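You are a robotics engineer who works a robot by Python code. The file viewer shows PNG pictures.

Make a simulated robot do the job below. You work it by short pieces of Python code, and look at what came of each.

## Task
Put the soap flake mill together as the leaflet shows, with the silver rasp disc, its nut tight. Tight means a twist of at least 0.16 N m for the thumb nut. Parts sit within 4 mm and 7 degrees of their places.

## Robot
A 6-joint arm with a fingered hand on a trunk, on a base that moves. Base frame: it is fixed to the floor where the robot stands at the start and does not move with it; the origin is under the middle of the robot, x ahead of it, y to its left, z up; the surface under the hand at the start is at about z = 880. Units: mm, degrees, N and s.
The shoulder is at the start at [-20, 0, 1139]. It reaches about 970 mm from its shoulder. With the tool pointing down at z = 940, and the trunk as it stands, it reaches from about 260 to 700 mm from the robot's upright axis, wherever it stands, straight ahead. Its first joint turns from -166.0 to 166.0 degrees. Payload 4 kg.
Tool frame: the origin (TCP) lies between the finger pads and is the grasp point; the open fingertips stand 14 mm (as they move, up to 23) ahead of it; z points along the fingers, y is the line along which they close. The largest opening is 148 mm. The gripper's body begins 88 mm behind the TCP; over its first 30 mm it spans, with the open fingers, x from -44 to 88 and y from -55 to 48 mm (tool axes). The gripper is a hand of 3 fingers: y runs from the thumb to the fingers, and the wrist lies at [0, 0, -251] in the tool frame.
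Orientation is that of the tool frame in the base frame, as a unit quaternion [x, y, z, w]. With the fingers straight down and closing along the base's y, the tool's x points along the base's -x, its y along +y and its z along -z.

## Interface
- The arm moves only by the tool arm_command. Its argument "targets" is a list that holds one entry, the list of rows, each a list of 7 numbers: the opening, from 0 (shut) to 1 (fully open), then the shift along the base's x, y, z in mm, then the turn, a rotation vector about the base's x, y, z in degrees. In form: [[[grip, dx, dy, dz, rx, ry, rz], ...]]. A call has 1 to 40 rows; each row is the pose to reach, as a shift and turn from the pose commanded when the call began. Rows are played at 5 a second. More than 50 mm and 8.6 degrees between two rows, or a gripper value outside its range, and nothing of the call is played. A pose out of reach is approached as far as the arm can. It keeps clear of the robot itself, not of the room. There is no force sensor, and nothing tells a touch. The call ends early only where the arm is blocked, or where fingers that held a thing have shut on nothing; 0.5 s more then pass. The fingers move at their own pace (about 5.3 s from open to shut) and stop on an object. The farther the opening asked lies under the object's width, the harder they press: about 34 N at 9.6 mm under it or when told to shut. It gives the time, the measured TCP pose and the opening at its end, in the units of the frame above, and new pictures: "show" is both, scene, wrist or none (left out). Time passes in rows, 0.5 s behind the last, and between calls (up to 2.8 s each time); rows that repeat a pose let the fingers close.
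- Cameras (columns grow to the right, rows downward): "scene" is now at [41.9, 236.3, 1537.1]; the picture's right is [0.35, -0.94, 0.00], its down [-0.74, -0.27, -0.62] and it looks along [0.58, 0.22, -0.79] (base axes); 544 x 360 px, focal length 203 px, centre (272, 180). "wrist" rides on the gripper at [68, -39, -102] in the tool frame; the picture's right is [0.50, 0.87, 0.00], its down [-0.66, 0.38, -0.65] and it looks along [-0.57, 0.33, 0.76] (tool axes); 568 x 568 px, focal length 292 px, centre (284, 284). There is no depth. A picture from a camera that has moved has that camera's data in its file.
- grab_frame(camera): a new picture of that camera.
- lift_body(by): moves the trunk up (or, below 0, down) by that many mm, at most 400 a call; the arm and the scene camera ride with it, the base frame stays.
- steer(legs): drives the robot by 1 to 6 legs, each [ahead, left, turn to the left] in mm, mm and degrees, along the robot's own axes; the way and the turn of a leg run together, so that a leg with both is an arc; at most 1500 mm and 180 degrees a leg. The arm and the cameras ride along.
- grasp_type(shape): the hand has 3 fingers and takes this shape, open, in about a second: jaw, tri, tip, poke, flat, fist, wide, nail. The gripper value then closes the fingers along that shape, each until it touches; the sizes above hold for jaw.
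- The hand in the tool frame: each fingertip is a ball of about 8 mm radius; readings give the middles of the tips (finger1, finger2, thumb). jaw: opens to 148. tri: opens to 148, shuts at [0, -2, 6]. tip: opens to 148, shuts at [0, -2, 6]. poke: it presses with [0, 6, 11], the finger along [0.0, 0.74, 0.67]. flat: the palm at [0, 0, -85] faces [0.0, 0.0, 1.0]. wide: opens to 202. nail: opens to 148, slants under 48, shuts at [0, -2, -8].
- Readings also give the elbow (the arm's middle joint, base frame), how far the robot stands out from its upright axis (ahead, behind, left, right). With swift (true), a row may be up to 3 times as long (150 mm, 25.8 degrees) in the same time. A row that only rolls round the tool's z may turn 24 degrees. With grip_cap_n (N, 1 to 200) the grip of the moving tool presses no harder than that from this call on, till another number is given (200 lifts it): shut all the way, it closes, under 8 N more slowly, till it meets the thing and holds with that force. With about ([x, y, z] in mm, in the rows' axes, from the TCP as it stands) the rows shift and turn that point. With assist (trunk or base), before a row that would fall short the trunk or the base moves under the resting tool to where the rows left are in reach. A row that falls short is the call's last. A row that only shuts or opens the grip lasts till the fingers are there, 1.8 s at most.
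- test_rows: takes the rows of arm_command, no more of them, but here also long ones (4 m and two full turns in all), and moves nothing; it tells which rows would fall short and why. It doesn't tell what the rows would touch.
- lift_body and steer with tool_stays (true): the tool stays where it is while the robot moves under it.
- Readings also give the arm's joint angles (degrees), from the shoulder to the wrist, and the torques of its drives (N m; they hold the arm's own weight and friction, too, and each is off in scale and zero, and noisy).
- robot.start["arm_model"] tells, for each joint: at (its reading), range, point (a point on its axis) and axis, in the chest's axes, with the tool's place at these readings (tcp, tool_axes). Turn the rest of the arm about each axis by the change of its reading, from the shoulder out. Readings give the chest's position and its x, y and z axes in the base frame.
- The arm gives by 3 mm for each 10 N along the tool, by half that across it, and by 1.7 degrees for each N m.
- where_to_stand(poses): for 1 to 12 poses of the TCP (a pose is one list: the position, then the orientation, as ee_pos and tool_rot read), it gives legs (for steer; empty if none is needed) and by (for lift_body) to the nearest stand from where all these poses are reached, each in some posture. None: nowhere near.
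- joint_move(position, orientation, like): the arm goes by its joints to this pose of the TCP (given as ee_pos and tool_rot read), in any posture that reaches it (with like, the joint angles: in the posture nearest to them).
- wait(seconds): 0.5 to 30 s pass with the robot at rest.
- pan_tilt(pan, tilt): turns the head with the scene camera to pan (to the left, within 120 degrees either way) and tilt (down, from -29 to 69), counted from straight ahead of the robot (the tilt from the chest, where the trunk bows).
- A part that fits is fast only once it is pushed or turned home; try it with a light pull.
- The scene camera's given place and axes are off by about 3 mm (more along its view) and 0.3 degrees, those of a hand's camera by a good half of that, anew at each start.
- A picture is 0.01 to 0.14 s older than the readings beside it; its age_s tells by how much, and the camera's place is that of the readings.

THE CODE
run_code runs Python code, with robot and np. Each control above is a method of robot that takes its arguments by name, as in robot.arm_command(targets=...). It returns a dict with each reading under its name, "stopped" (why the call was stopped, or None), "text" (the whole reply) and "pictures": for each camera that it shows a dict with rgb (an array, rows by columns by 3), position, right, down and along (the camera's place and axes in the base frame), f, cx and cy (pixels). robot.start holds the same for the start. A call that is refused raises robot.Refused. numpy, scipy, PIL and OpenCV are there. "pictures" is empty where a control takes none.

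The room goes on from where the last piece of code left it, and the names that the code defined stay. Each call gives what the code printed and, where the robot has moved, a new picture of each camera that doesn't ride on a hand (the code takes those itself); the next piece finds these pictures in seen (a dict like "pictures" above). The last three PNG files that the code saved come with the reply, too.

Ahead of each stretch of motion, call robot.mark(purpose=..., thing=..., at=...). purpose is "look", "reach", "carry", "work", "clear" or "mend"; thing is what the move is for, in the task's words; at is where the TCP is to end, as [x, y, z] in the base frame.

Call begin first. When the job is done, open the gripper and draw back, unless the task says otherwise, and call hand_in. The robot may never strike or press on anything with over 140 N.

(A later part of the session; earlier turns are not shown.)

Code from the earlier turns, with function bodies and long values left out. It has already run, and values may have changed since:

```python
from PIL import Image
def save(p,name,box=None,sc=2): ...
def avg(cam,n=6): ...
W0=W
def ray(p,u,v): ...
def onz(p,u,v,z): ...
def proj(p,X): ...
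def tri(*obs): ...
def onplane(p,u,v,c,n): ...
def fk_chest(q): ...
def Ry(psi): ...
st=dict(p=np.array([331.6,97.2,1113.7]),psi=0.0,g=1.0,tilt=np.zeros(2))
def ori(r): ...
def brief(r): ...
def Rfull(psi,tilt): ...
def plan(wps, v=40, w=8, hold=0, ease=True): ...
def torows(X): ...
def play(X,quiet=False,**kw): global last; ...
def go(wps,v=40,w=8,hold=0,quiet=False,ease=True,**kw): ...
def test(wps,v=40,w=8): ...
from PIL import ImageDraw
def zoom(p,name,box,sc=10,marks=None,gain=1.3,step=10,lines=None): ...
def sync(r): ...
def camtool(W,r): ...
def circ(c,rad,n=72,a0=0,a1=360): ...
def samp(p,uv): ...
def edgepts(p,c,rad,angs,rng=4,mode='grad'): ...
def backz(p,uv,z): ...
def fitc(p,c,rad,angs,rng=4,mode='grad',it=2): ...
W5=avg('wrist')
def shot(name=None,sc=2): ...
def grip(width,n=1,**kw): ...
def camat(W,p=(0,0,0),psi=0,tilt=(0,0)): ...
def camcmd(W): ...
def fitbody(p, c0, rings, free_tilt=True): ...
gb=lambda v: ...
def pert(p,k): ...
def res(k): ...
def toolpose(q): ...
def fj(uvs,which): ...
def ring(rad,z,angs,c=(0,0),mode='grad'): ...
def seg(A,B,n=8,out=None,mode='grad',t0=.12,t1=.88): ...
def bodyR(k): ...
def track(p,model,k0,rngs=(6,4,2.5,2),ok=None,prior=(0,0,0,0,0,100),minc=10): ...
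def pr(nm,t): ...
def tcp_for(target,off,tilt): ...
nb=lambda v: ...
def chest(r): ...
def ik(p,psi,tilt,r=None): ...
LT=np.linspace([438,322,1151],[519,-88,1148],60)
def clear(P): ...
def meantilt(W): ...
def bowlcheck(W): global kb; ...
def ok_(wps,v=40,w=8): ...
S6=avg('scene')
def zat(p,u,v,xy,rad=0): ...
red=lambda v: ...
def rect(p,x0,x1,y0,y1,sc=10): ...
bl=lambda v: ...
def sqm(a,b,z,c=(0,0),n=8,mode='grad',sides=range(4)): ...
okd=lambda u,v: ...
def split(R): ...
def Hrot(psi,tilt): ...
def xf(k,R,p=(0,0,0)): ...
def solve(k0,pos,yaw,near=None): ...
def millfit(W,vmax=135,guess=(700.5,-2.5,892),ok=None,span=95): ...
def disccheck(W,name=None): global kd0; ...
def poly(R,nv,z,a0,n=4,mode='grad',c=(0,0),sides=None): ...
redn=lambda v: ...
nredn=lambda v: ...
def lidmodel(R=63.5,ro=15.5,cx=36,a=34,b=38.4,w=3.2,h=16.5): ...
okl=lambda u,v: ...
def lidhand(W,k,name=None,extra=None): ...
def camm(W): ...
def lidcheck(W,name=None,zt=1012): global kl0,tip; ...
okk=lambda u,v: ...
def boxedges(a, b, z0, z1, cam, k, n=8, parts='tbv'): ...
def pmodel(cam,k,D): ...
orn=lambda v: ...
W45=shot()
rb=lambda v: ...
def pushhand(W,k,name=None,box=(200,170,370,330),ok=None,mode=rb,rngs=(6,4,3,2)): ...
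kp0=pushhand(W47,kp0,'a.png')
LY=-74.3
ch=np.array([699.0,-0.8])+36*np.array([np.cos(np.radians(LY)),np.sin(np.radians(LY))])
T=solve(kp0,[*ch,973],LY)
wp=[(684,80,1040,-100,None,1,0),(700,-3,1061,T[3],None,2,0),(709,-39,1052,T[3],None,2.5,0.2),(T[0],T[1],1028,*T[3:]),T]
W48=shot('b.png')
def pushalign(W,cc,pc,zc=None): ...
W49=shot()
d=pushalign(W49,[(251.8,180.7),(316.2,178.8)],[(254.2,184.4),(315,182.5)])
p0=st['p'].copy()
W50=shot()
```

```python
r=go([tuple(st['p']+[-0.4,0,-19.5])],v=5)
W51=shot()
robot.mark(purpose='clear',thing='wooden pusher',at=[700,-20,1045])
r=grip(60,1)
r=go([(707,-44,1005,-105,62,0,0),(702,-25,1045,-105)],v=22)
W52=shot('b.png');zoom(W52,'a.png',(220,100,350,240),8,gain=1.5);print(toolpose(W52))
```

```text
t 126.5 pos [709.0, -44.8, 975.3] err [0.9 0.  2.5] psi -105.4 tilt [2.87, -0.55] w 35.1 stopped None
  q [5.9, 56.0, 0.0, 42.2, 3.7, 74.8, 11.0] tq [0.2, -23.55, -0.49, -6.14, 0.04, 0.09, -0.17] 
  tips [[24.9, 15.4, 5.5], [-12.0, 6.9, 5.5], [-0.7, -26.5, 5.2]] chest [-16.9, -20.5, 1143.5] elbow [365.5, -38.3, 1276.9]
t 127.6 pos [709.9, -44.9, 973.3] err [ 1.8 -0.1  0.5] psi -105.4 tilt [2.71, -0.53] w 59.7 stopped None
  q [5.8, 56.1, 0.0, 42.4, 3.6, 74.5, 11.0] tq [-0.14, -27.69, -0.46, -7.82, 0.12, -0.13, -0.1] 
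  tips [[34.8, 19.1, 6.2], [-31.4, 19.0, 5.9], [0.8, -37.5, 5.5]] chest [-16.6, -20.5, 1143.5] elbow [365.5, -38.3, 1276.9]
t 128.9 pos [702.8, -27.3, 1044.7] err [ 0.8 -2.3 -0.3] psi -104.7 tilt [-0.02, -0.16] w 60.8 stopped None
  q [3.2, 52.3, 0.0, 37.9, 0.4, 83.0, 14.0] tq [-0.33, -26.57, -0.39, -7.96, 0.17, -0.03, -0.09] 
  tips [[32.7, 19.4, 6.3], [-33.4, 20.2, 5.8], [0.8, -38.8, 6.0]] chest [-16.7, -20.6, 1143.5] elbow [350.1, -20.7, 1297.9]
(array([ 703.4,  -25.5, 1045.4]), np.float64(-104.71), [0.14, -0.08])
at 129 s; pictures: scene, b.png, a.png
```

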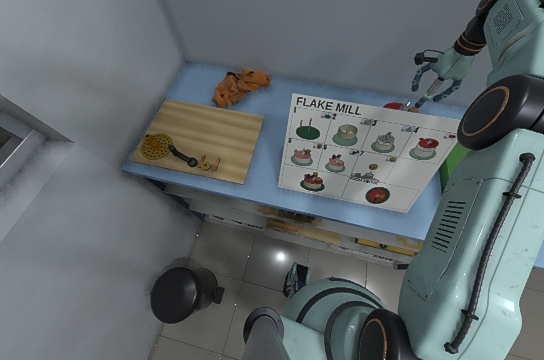

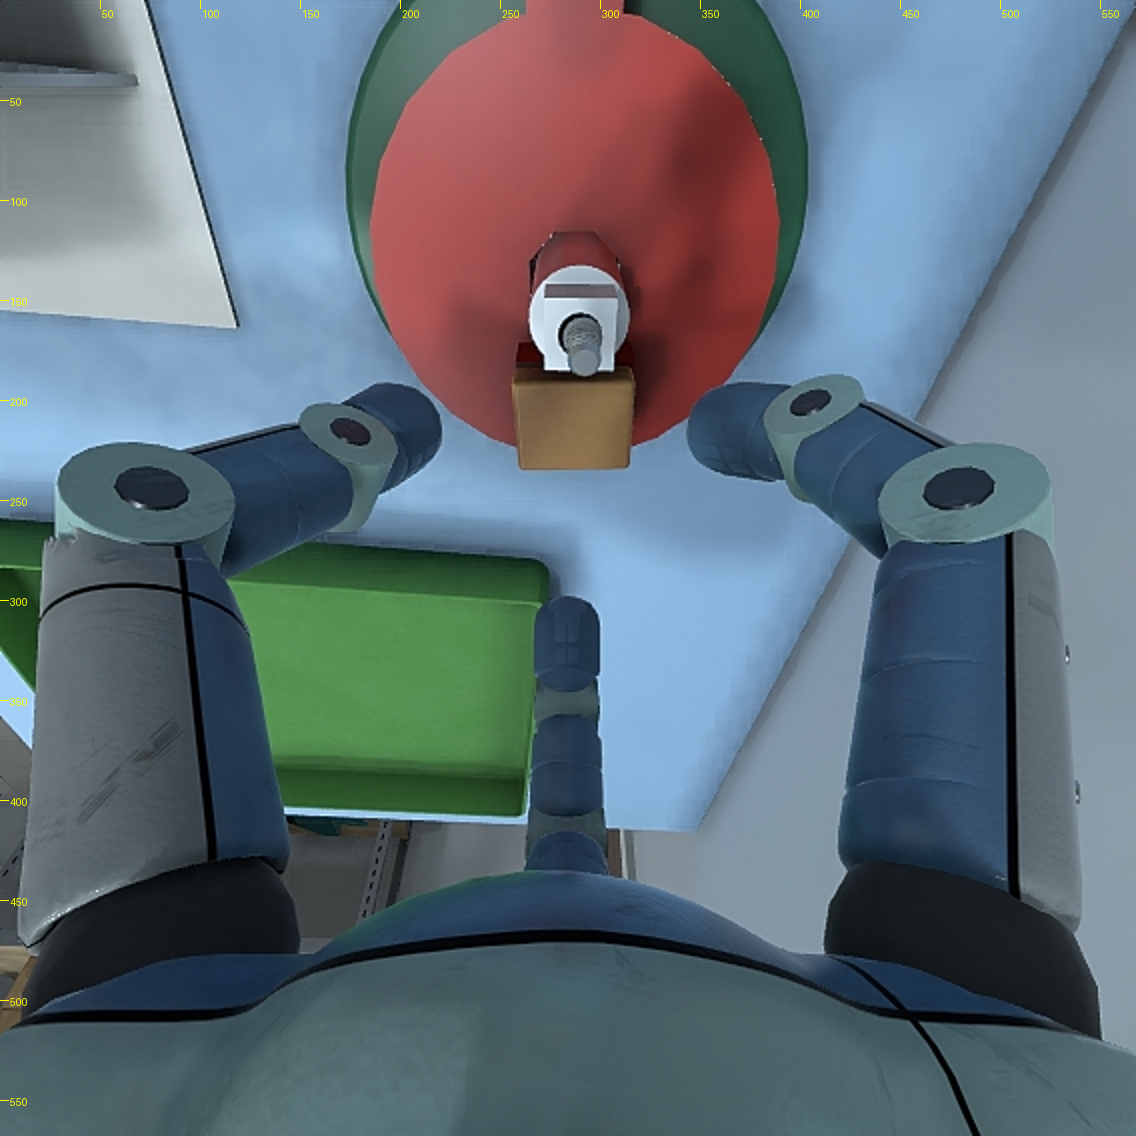

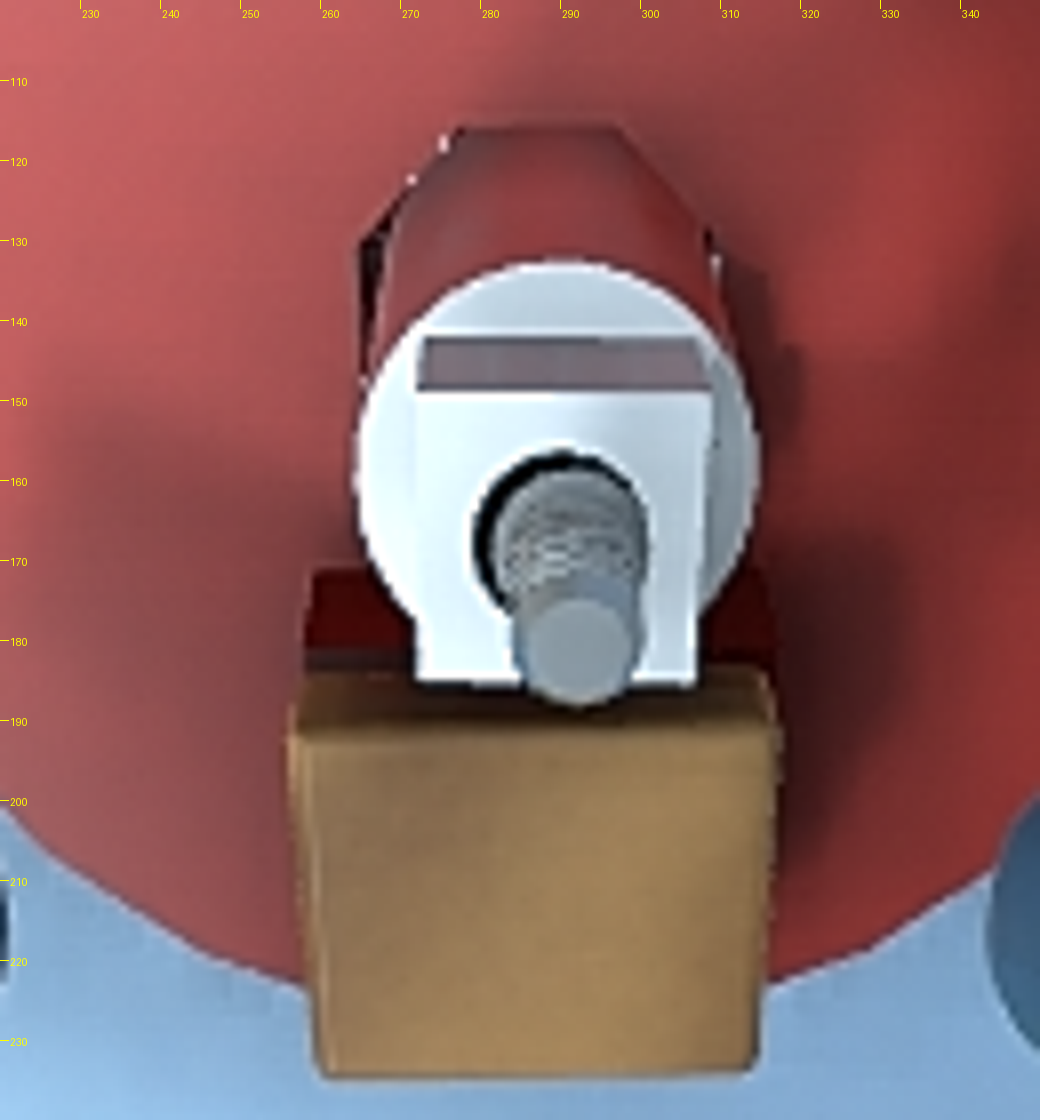

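```python
def ortho(p,x0,x1,y0,y1,z,sc=5,gain=2):
    ys,xs=np.meshgrid(np.arange(y1,y0,-1/sc),np.arange(x1,x0,-1/sc));X=np.stack([xs,ys,0*xs+z],-1)
    U=proj(p,X);a=np.clip(samp(p,U)*gain,0,255);a[(U.min(-1)<0)|(U[...,0]>p['rgb'].shape[1])]=0
    im=Image.fromarray(a.astype(np.uint8));d=ImageDraw.Draw(im)
    for x in range(x0,x1,20): d.text((2,(x1-x)*sc-5),'-'+str(x),fill='yellow')
    for y in range(y0,y1,20): d.text(((y1-y)*sc,2),'|'+str(y),fill='yellow')
    return im
Image.fromarray(np.vstack([np.array(ortho(p,220,330,510,720,902,6)) for p in (W5,S6)])).save('a.png')
zoom(S6,'b.png',(232,150,302,200),18,gain=2.2)
Image.fromarray(np.hstack([np.array(rect(W0,90,150,50,90,14).resize((840,560))),np.array(rect(W0,125,185,135,175,14).resize((840,560)))])).save('c.png')
```

```text
at 129 s; pictures: a.png, b.png, c.png
```

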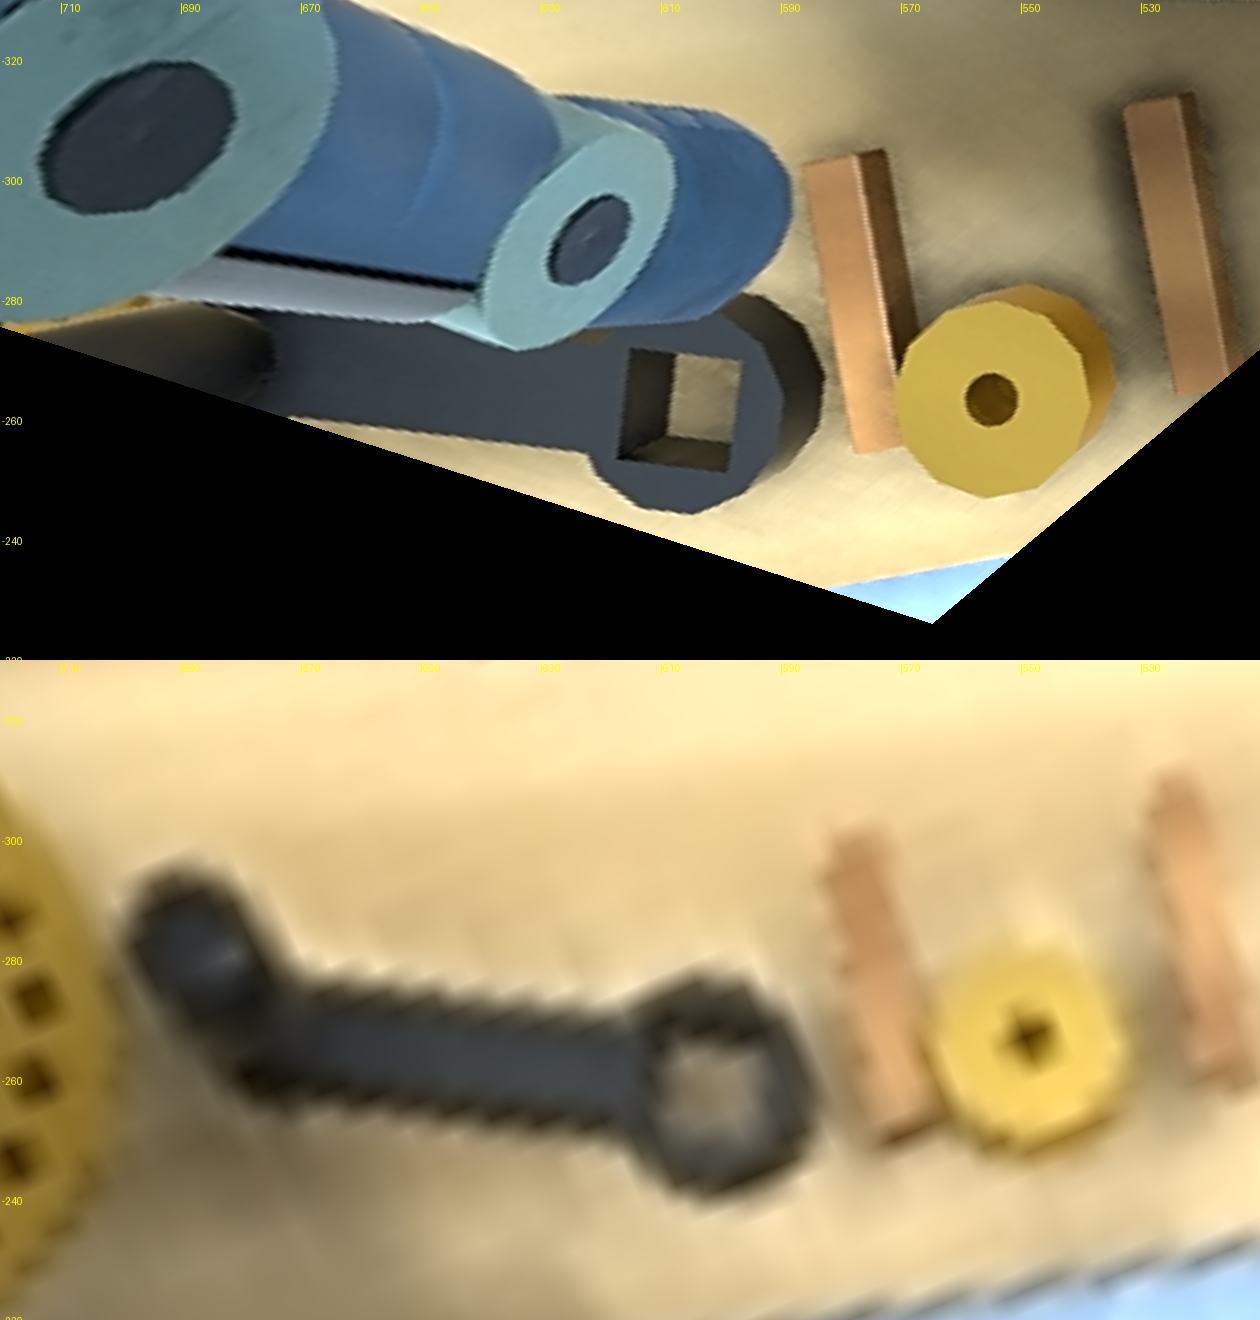

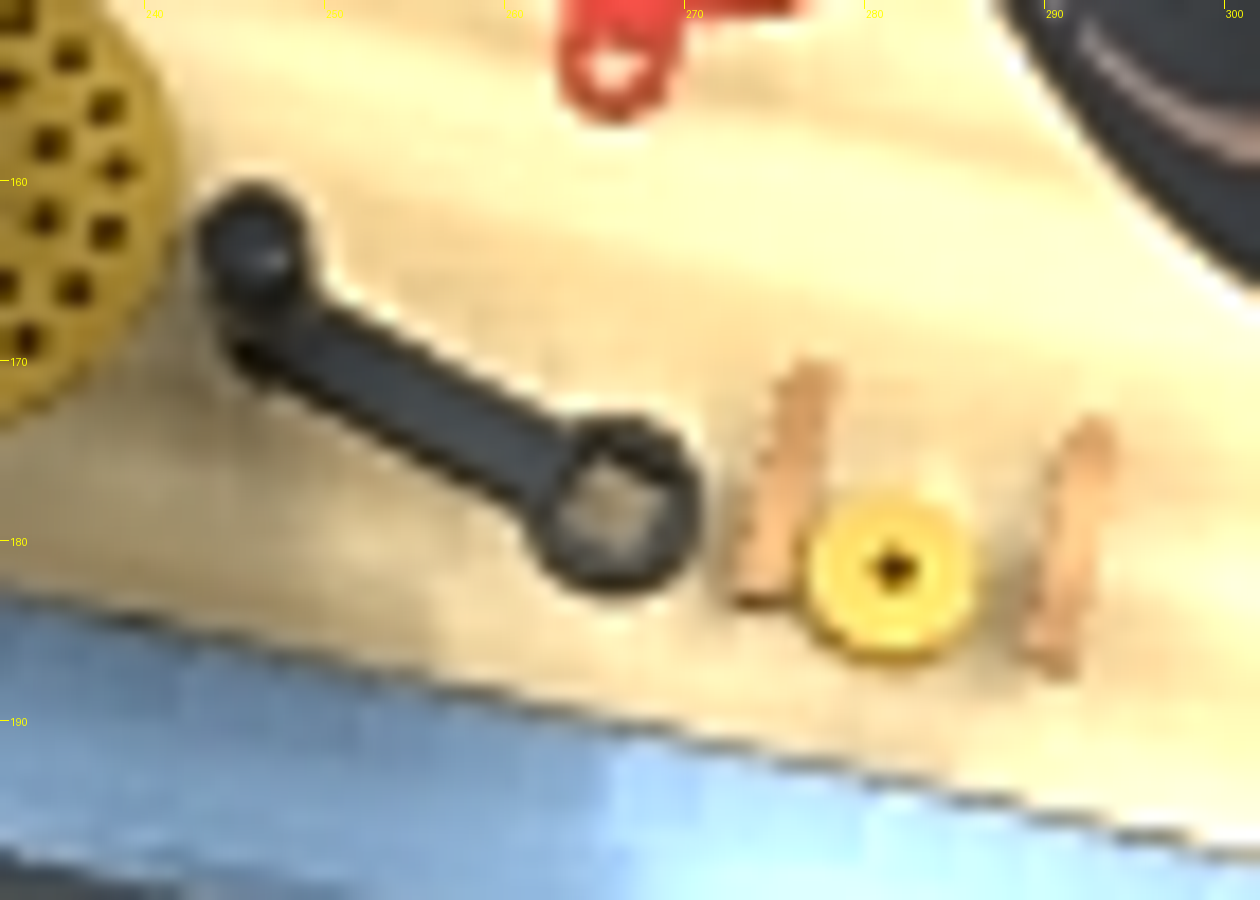

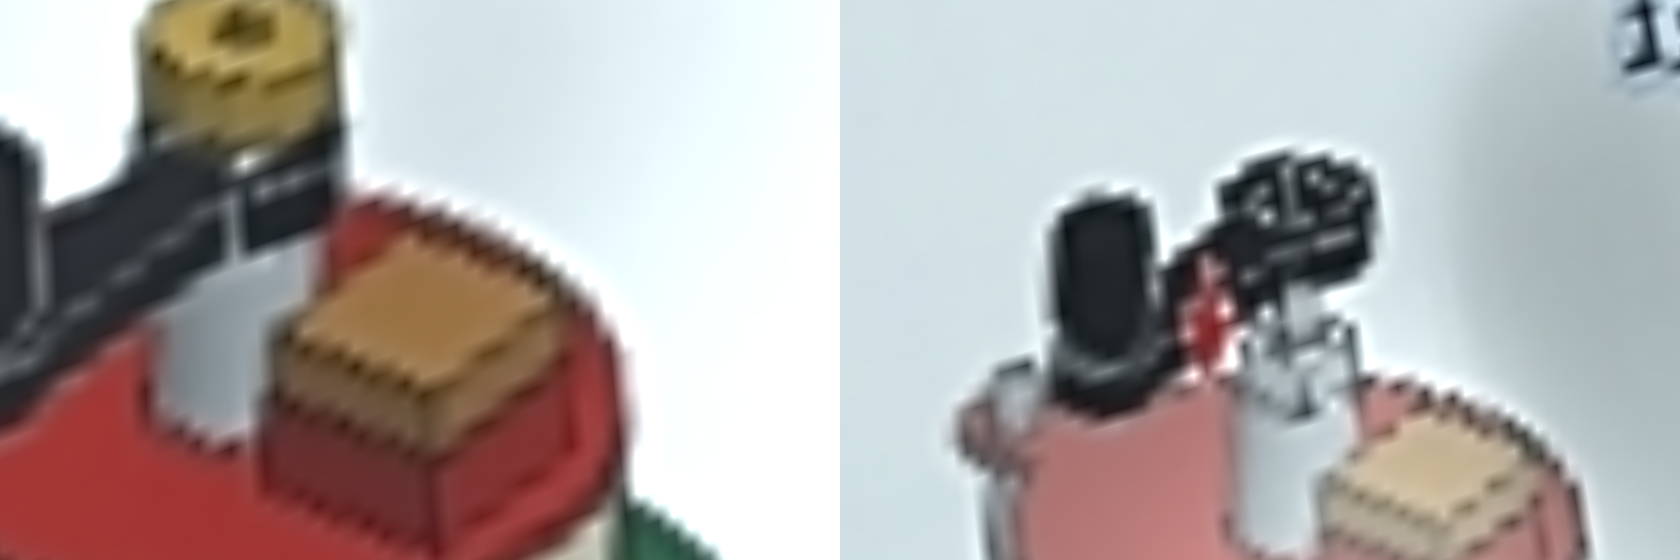

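```python
t=track(W52,sqm(18,18,0,n=10,mode='fall',sides=[0,2])+ring(13.5,-12.5,np.r_[60:300:8],mode='fall'),[699,-.5,995,0,0,-74.5],prior=(0,0,1,100,100,0),rngs=(5,3,2));pr('hub square',t);ksq=t[0]
robot.mark(purpose='reach',thing='crank',at=[270,683,921])
wp=[(680,110,1052,-85,55),(620,310,1050,-50,45),(520,470,1035,-15,40),(370,580,1005,18,38,5,-2),(264,664,975,29,38,7.5,-2.7)]
ok_(wp+[(270,683,952),(270,683,920)]);r=go(wp)
W53=shot('a.png');print(toolpose(W53))
ortho(W53,215,335,570,730,902.6,9,2.2).save('b.png')
```

```text
hub square [699.16, -0.25, 995.57, -0.0, -0.0, -74.81] 46 0.17
t 133.8 pos [264.5, 662.5, 975.4] err [ 0.5 -1.5  0.4] psi 29.0 tilt [7.42, -2.68] w 37.1 stopped None
  q [-68.2, 59.7, 0.0, 43.4, -6.8, 66.6, -46.6] tq [-2.72, -27.86, -0.45, -7.6, 0.12, -0.3, -0.18] 
  tips [[24.6, 13.4, 6.4], [-23.3, 12.3, 6.3], [-0.3, -26.6, 5.5]] chest [-16.7, -20.3, 1143.5] elbow [145.8, 305.3, 1280.6]
(array([264.4, 662.1, 976.7]), np.float64(28.96), [7.38, -2.68])
at 134 s; pictures: scene, a.png, b.png
```

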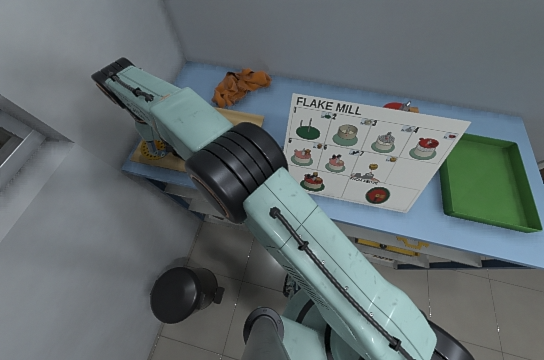

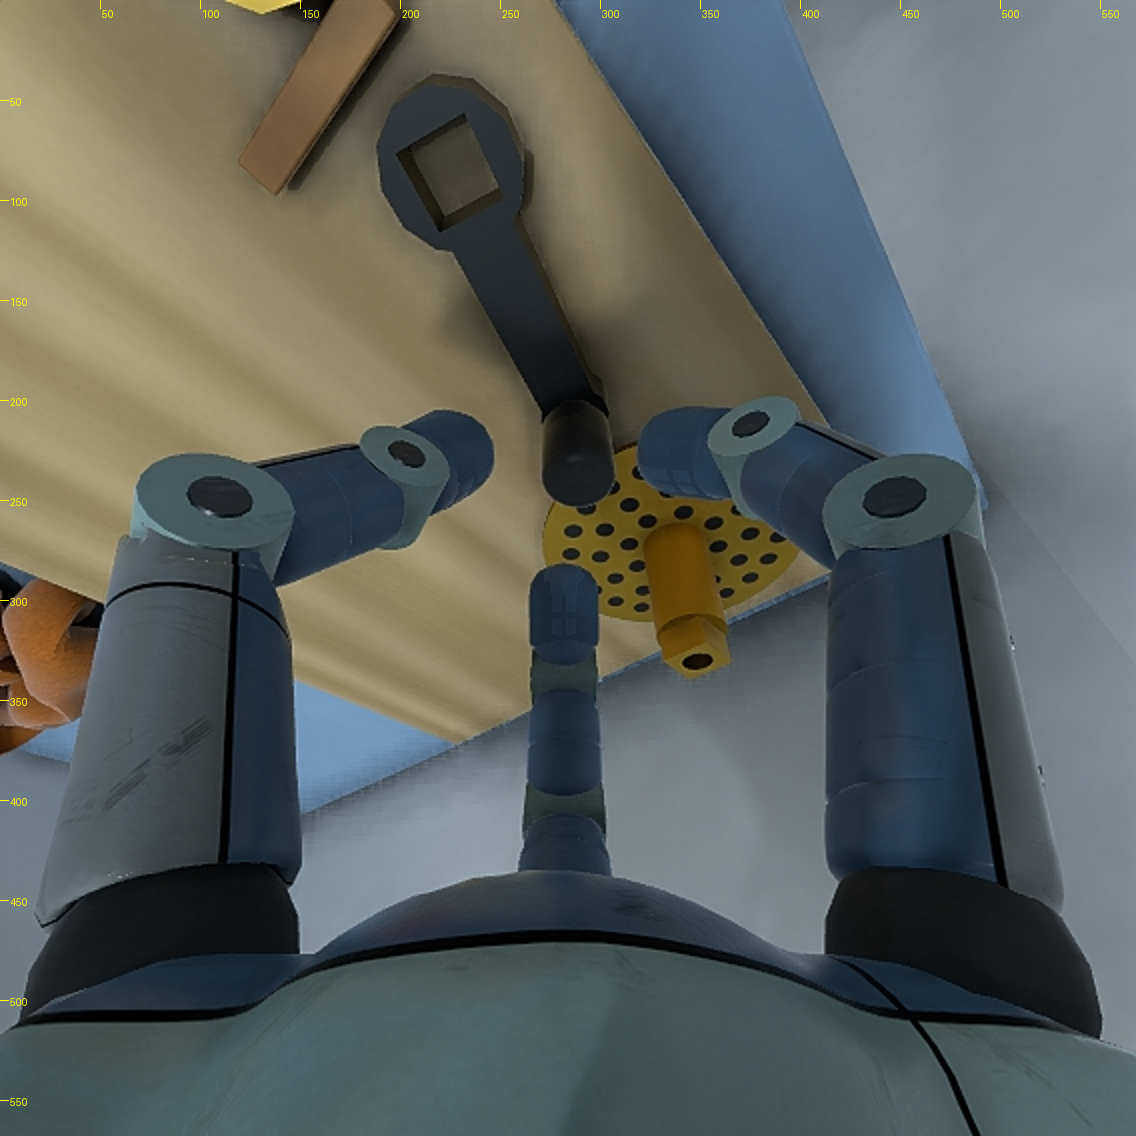

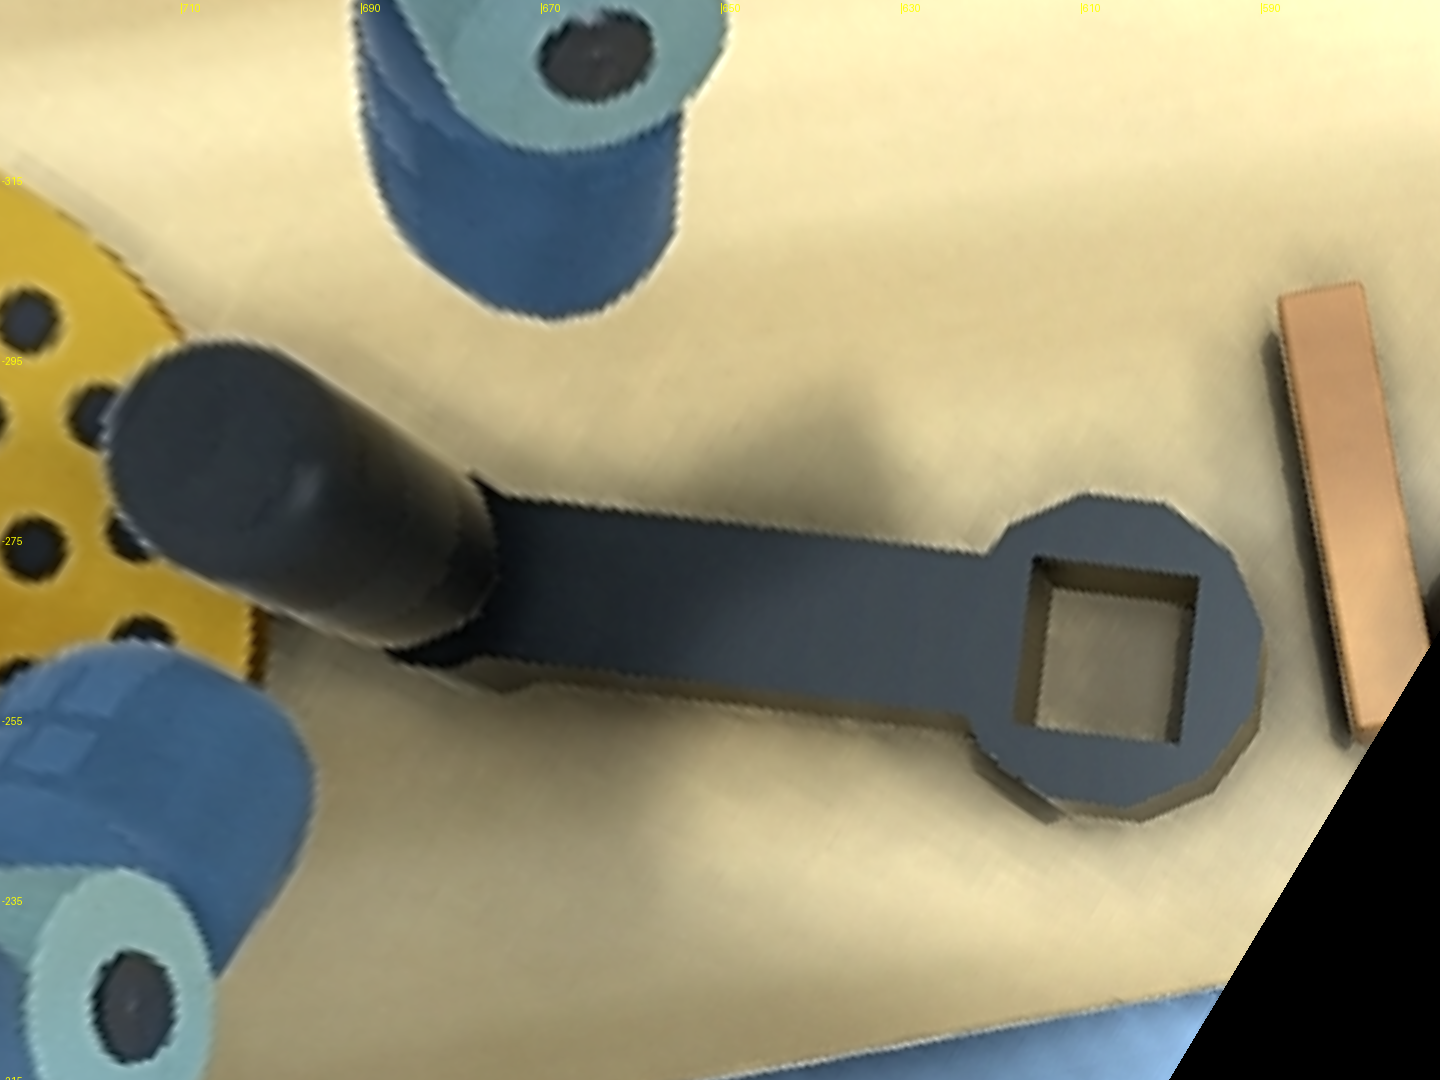

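```python
wp=[(272.5,684,948,29,38,7.8,-2.9),(274,686.2,921,29,34)];ok_(wp,v=12)
r=go(wp,v=12)
W54=shot()
dk=lambda v:200*(v[:,2]-v[:,0])/(v[:,0]+v[:,2]+30)
def crankmodel(mode=dk):
    return sqm(18.7,18.7,0,n=8,mode='grad')+poly(17.5,12,0,15,3,mode,sides=range(1,10))+seg([17,-8.95,0],[66,-8.95,0],14,out=[0,-1,0],mode=mode)+seg([17,8.95,0],[66,8.95,0],14,out=[0,1,0],mode=mode)
CRK=crankmodel()
t=track(W53,CRK,[262.8,607.1,902.6,0,0,83],prior=(0,0,0,100,100,0));pr('W53',t)
t=track(camm(W54),CRK,[262.4,608.5,901.5,0,0,83],prior=(0,0,0,100,100,0),rngs=(10,6,3,2));pr('W54',t)
kn=t[0][:3]+bodyR(t[0]).apply([78.7,0,0]);print('knob',kn)
assert np.abs(kn-[272,687,901.5]).max()<3.5
r=grip(0,2,grip_cap_n=25)
W55=shot();kc0=xf(np.r_[t[0][:3]-st['p'],t[0][3:]],Hrot(st['psi'],st['tilt']).inv());print(kc0)
t=track(camat(W55),CRK,kc0,prior=(0,)*6,rngs=(14,9,5,3,2));pr('crank in hand',t);kc0=t[0]
zoom(W55,'a.png',(100,0,460,340),3.5,marks=t[3],step=50,gain=1.7)
```

```text
t 135.6 pos [274.5, 685.5, 922.4] err [ 0.5 -0.7  1.4] psi 29.0 tilt [8.04, -2.76] w 34.2 stopped None
  q [-67.6, 70.5, 0.0, 30.2, -6.5, 68.3, -47.6] tq [-2.51, -27.64, -0.48, -8.17, 0.07, -0.3, -0.19] 
  tips [[22.1, 12.1, 6.0], [-22.3, 12.9, 5.7], [-0.2, -24.4, 5.8]] chest [-16.7, -20.5, 1143.5] elbow [149.4, 328.9, 1211.5]
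W53 [262.68, 607.13, 902.46, -0.0, 0.0, 83.12] 87 0.2
W54 [263.2, 608.24, 900.75, -0.0, 0.0, 83.1] 72 0.3
knob [272.7 686.4 900.7]
t 137.2 pos [274.8, 685.2, 922.4] err [ 0.8 -1.   1.4] psi 29.0 tilt [8.04, -2.76] w 16.9 stopped None
  q [-67.6, 70.6, 0.0, 30.1, -6.5, 68.4, -47.6] tq [-3.39, -27.81, -0.56, -8.03, 0.08, -0.2, -0.13] 
  tips [[15.0, 10.0, 4.5], [-10.8, 5.1, 4.8], [-0.6, -16.2, 5.8]] chest [-16.6, -20.5, 1143.5] elbow [145.7, 323.9, 1212.2]
[-48.9 -64.3  -8.9  -5.4   6.3  54.1]
crank in hand [-48.48, -63.47, -8.68, -7.31, 6.77, 53.72] 75 0.17
at 137 s; pictures: scene, a.png
```

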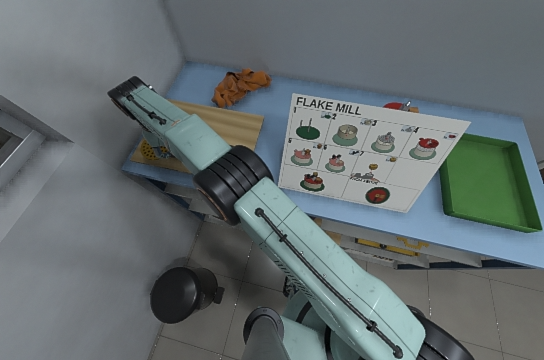

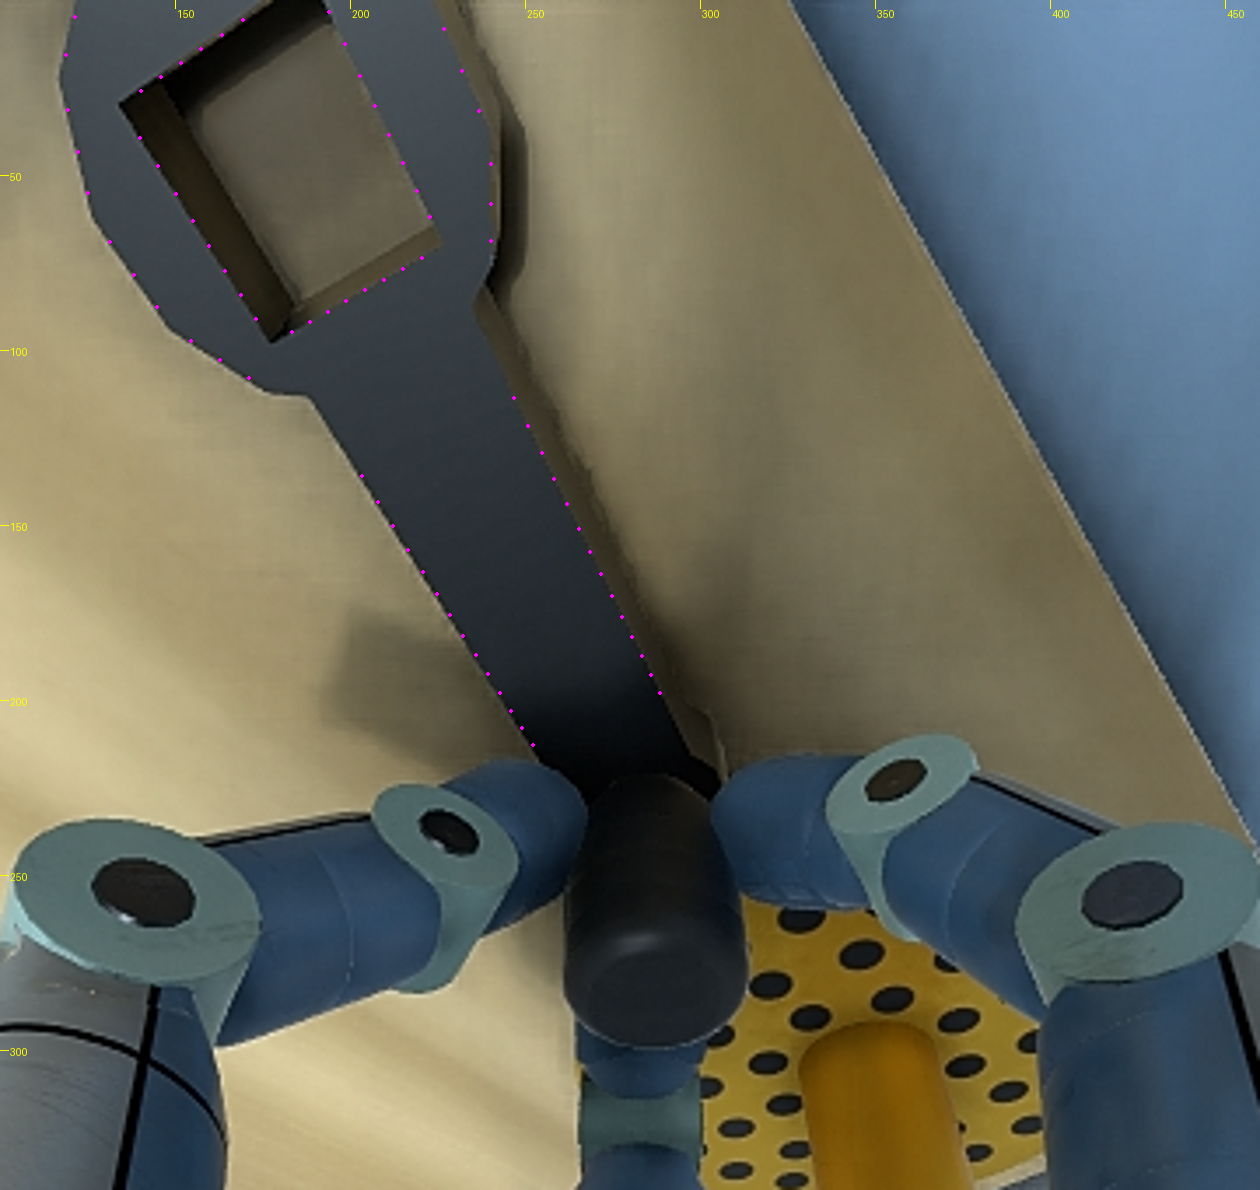

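```python
def knobmodel(cam,k,rad=10.3,h=28.7,L=78.7):
    cb=bodyR(k).inv().apply(cam['position']-k[:3])[:2]-[L,0];a=np.arctan2(cb[1],cb[0]);da=np.arccos(rad/np.linalg.norm(cb));m=[]
    for s in (1,-1):
        e=np.array([np.cos(a+s*da),np.sin(a+s*da),0]);m+=seg([L,0,h-12]+rad*e,[L,0,h-2]+rad*e,6,out=e,mode='grad')
    return m+ring(rad-.6,h-.6,np.degrees(a)+180+np.r_[-70:71:10],(L,0),'rise')
def crankhand(W,k,name=None,rngs=(8,5,3,2),model=None):
    p=camat(W);t=track(p,(model or CRK)+knobmodel(p,np.array(k,float)),k,prior=(0,)*6,rngs=rngs);pr('crank in hand',t)
    if name: zoom(W,name,(100,0,460,340),3.5,marks=t[3],step=50,gain=1.7)
    return t[0]
k54=crankhand(W54,[-48.9,-64.3,-8.9,-5.4,6.3,54.1]);kc0=crankhand(W55,kc0)
robot.mark(purpose='carry',thing='crank',at=[625,-22,1015])
wp=[(272,681,940),(280,655,975)];ok_(wp,v=10);r=go(wp,v=10)
W56=shot();kc0=crankhand(W56,kc0,'a.png',rngs=(25,15,9,5,3,2))
```

```text
crank in hand [-49.17, -64.13, -6.95, -4.18, 8.67, 53.85] 88 0.23
crank in hand [-48.8, -63.31, -7.09, -3.8, 7.97, 54.08] 91 0.21
t 139.2 pos [279.6, 654.3, 976.1] err [-0.4 -0.7  1.1] psi 29.1 tilt [7.53, -2.65] w 16.9 stopped None
  q [-66.8, 58.8, 0.0, 45.0, -6.4, 65.6, -48.0] tq [-3.41, -26.73, -0.43, -8.12, 0.02, -0.17, -0.14] 
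  tips [[15.6, 10.3, 5.4], [-10.0, 6.1, 4.9], [-0.6, -16.2, 5.8]] chest [-16.6, -20.5, 1143.5] elbow [152.3, 300.6, 1284.0]
crank in hand [-48.16, -63.94, -11.25, -2.17, 5.79, 54.89] 90 0.24
at 139 s; pictures: scene, a.png
```

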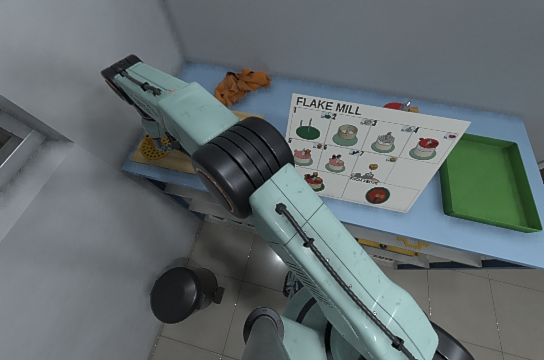

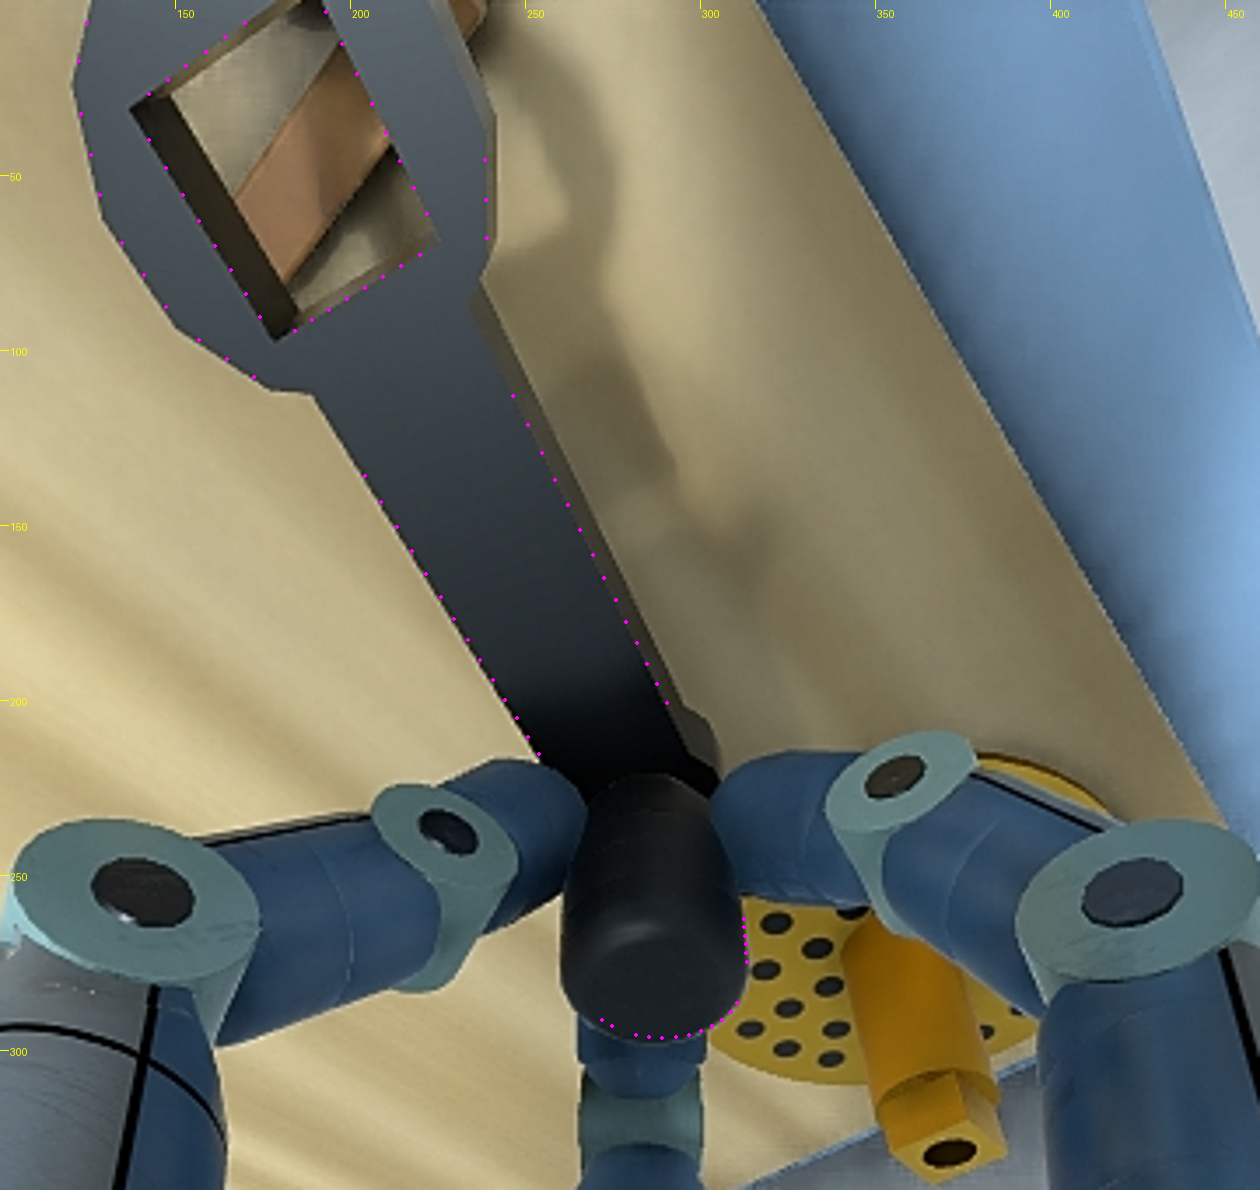

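```python
for Wx,k in ((W53,[262.4,609,901,0,0,83.1]),(W54,[263.2,608.24,900.75,0,0,83.1])):
    p=camm(Wx);k=track(p,CRK,k,prior=(0,0,0,100,100,0))[0]
    for rad in (9.7,10.0,10.3):
        t=track(p,knobmodel(p,k,rad=rad),k,prior=(0,0,100,100,100,100),rngs=(4,3,2));print(rad,bodyR(k).inv().apply(t[0][:3]-k[:3]).round(2).tolist(),t[1:3])
zoom(W54,'a.png',(245,205,335,315),10,marks=t[3],gain=2.2)
p=camm(W54);B=lambda z:proj(p,bodyR(k).apply([[9.35,9.35,z],[9.35,-9.35,z],[-9.35,-9.35,z],[-9.35,9.35,z],[9.35,9.35,z]])+k[:3])
zoom(W54,'b.png',(110,0,260,130),8,gain=2,lines=[B(0),B(-12)])
```

```text
9.7 [0.84, -0.74, 0.0] (18, 0.36)
10.0 [0.6, -1.03, 0.0] (20, 0.39)
10.3 [0.02, -2.2, 0.0] (27, 0.3)
9.7 [1.61, -0.5, 0.0] (14, 0.29)
10.0 [1.69, -0.85, 0.0] (18, 0.61)
10.3 [1.51, -1.13, 0.0] (19, 0.62)
at 139 s; pictures: a.png, b.png
```

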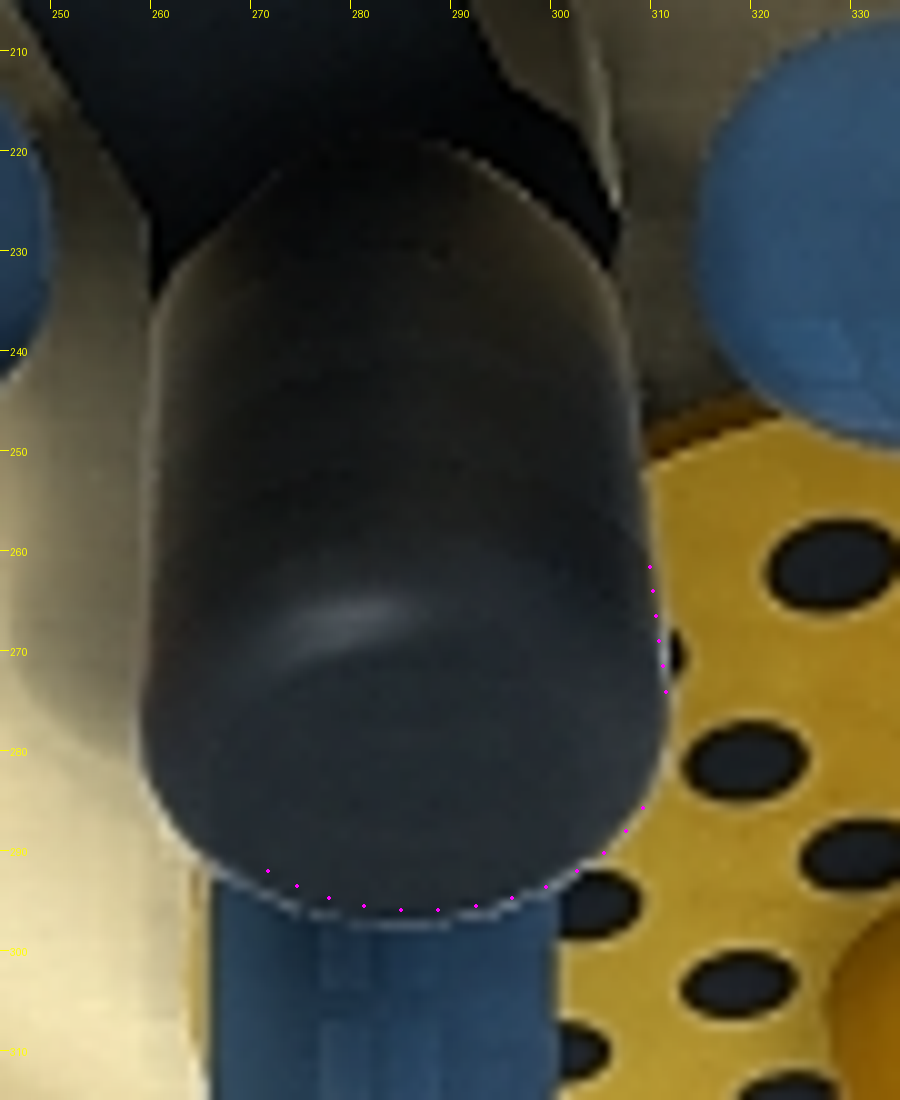

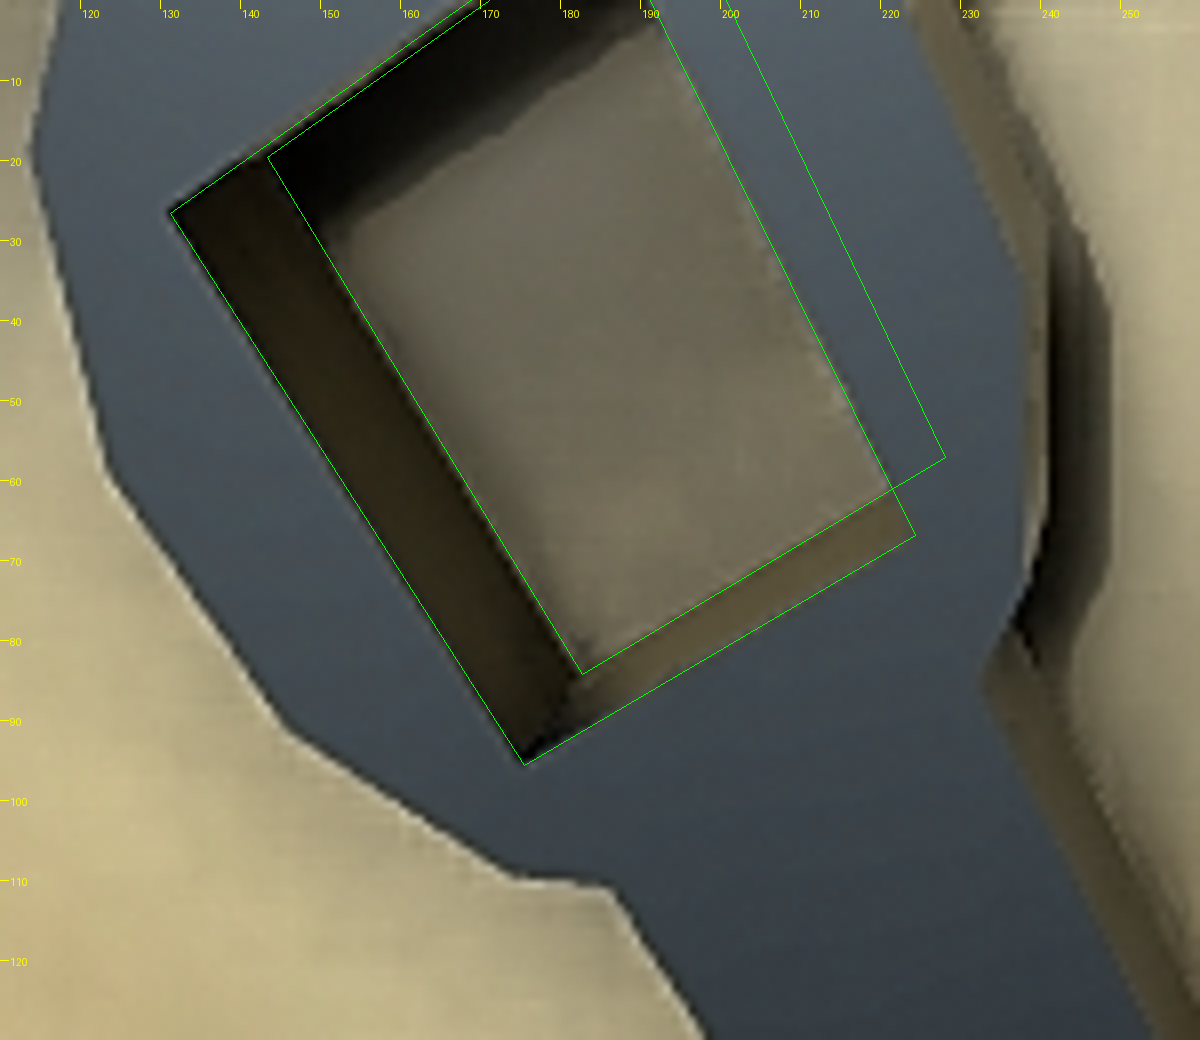

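```python
CRK=sqm(18.8,18.8,0,n=8,mode='grad')+CRK[32:]+sqm(18.8,18.8,-11.8,n=8,sides=[0,3])
_km=knobmodel
def crankhand(W,k,name=None,rngs=(5,3,2,2),model=None):
    p=camat(W);t=track(p,(model or CRK)+_km(p,np.array(k,float),9.45,29.7,79.7),k,prior=(0,)*6,rngs=rngs);pr('crank in hand',t)
    if name: zoom(W,name,(100,0,460,340),3.5,marks=t[3],step=50,gain=1.7)
    return t[0]
k54=crankhand(W54,[-48.9,-64.3,-8.9,-5.4,6.3,54.1]);kc0=crankhand(W56,[-48.2,-64,-13,-3.5,3.5,54.9])
CY=195.2
T=solve(kc0,[700.5,-2,1035],CY,near=-220);print(np.array([x for x in T if x is not None]))
wp=[(380,600,1005,-10,None,4,-2),(520,480,1025,-62,None,0,-3),(615,320,1040,-115,None,-2,-3),(640,130,T[2]+8,-180,None,-3,0),T]
X=plan(wp,v=30,w=8);print(len(X))
dmin=[]
for x in X:
    H=Hrot(x[3],x[5:7]);cam=x[:3]+H.apply([-95,-55,118]);hubp=x[:3]+H.apply(kc0[:3])
    dmin.append((np.linalg.norm(LT-cam,axis=1).min(),np.linalg.norm(hubp[:2]-[701,-2]),hubp[2]-12))
print(np.array(dmin).round().T)
ok_(wp,v=30,w=8)
```

```text
crank in hand [-48.86, -64.37, -8.58, -5.96, 6.59, 54.03] 101 0.19
crank in hand [-47.94, -64.23, -12.62, -3.67, 3.69, 54.97] 99 0.2
[ 624.   -20.6 1054.8 -219.8   -0.5    5.2]
32
[[ 320.  316.  309.  301.  293.  285.  274.  263.  251.  239.  227.  217.
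   207.  199.  193.  190.  191.  195.  200.  209.  222.  236.  248.  257.
   264.  267.  267.  263.  255.  244.  234.  229.]
 [ 719.  711.  700.  688.  675.  662.  648.  631.  613.  595.  576.  558.
   538.  515.  492.  467.  443.  419.  396.  372.  347.  321.  294.  265.
   234.  201.  165.  127.   86.   44.   15.    0.]
 [ 942.  948.  956.  964.  970.  976.  981.  985.  988.  991.  994.  996.
   999. 1001. 1003. 1005. 1008. 1010. 1013. 1017. 1021. 1025. 1029. 1032.
  1034. 1035. 1034. 1033. 1031. 1028. 1025. 1023.]]
at 139 s; pictures: scene
```

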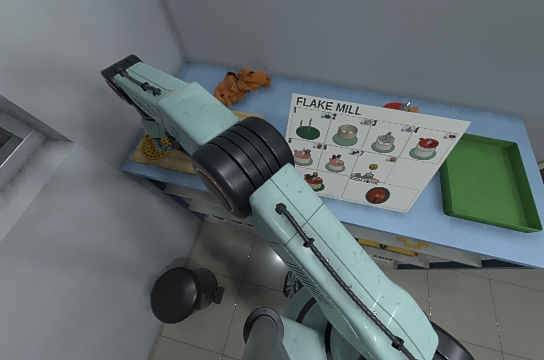

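```python
r=go(wp,v=30,w=8,hold=1)
W57=shot('b.png');kc0=crankhand(W57,kc0,'a.png',rngs=(9,5,3,2));print(toolpose(W57))
```

```text
t 146.2 pos [623.9, -21.7, 1056.5] err [-0.1 -1.1  1.7] psi 140.4 tilt [-0.57, 5.19] w 17.7 stopped None
  q [2.5, 38.7, 0.0, 62.5, -0.5, 77.3, 129.7] tq [-0.63, -24.11, -0.53, -7.93, -0.01, -0.02, -0.16] 
  tips [[14.4, 10.2, 5.0], [-10.0, 6.1, 4.9], [0.2, -16.5, 5.1]] chest [-16.6, -20.4, 1143.5] elbow [307.1, -16.2, 1373.1]
crank in hand [-48.18, -63.65, -11.46, -4.03, 3.15, 54.53] 83 0.17
(array([ 625. ,  -22.7, 1056.9]), np.float64(140.39), [-0.73, 5.19])
at 146 s; pictures: scene, b.png, a.png
```

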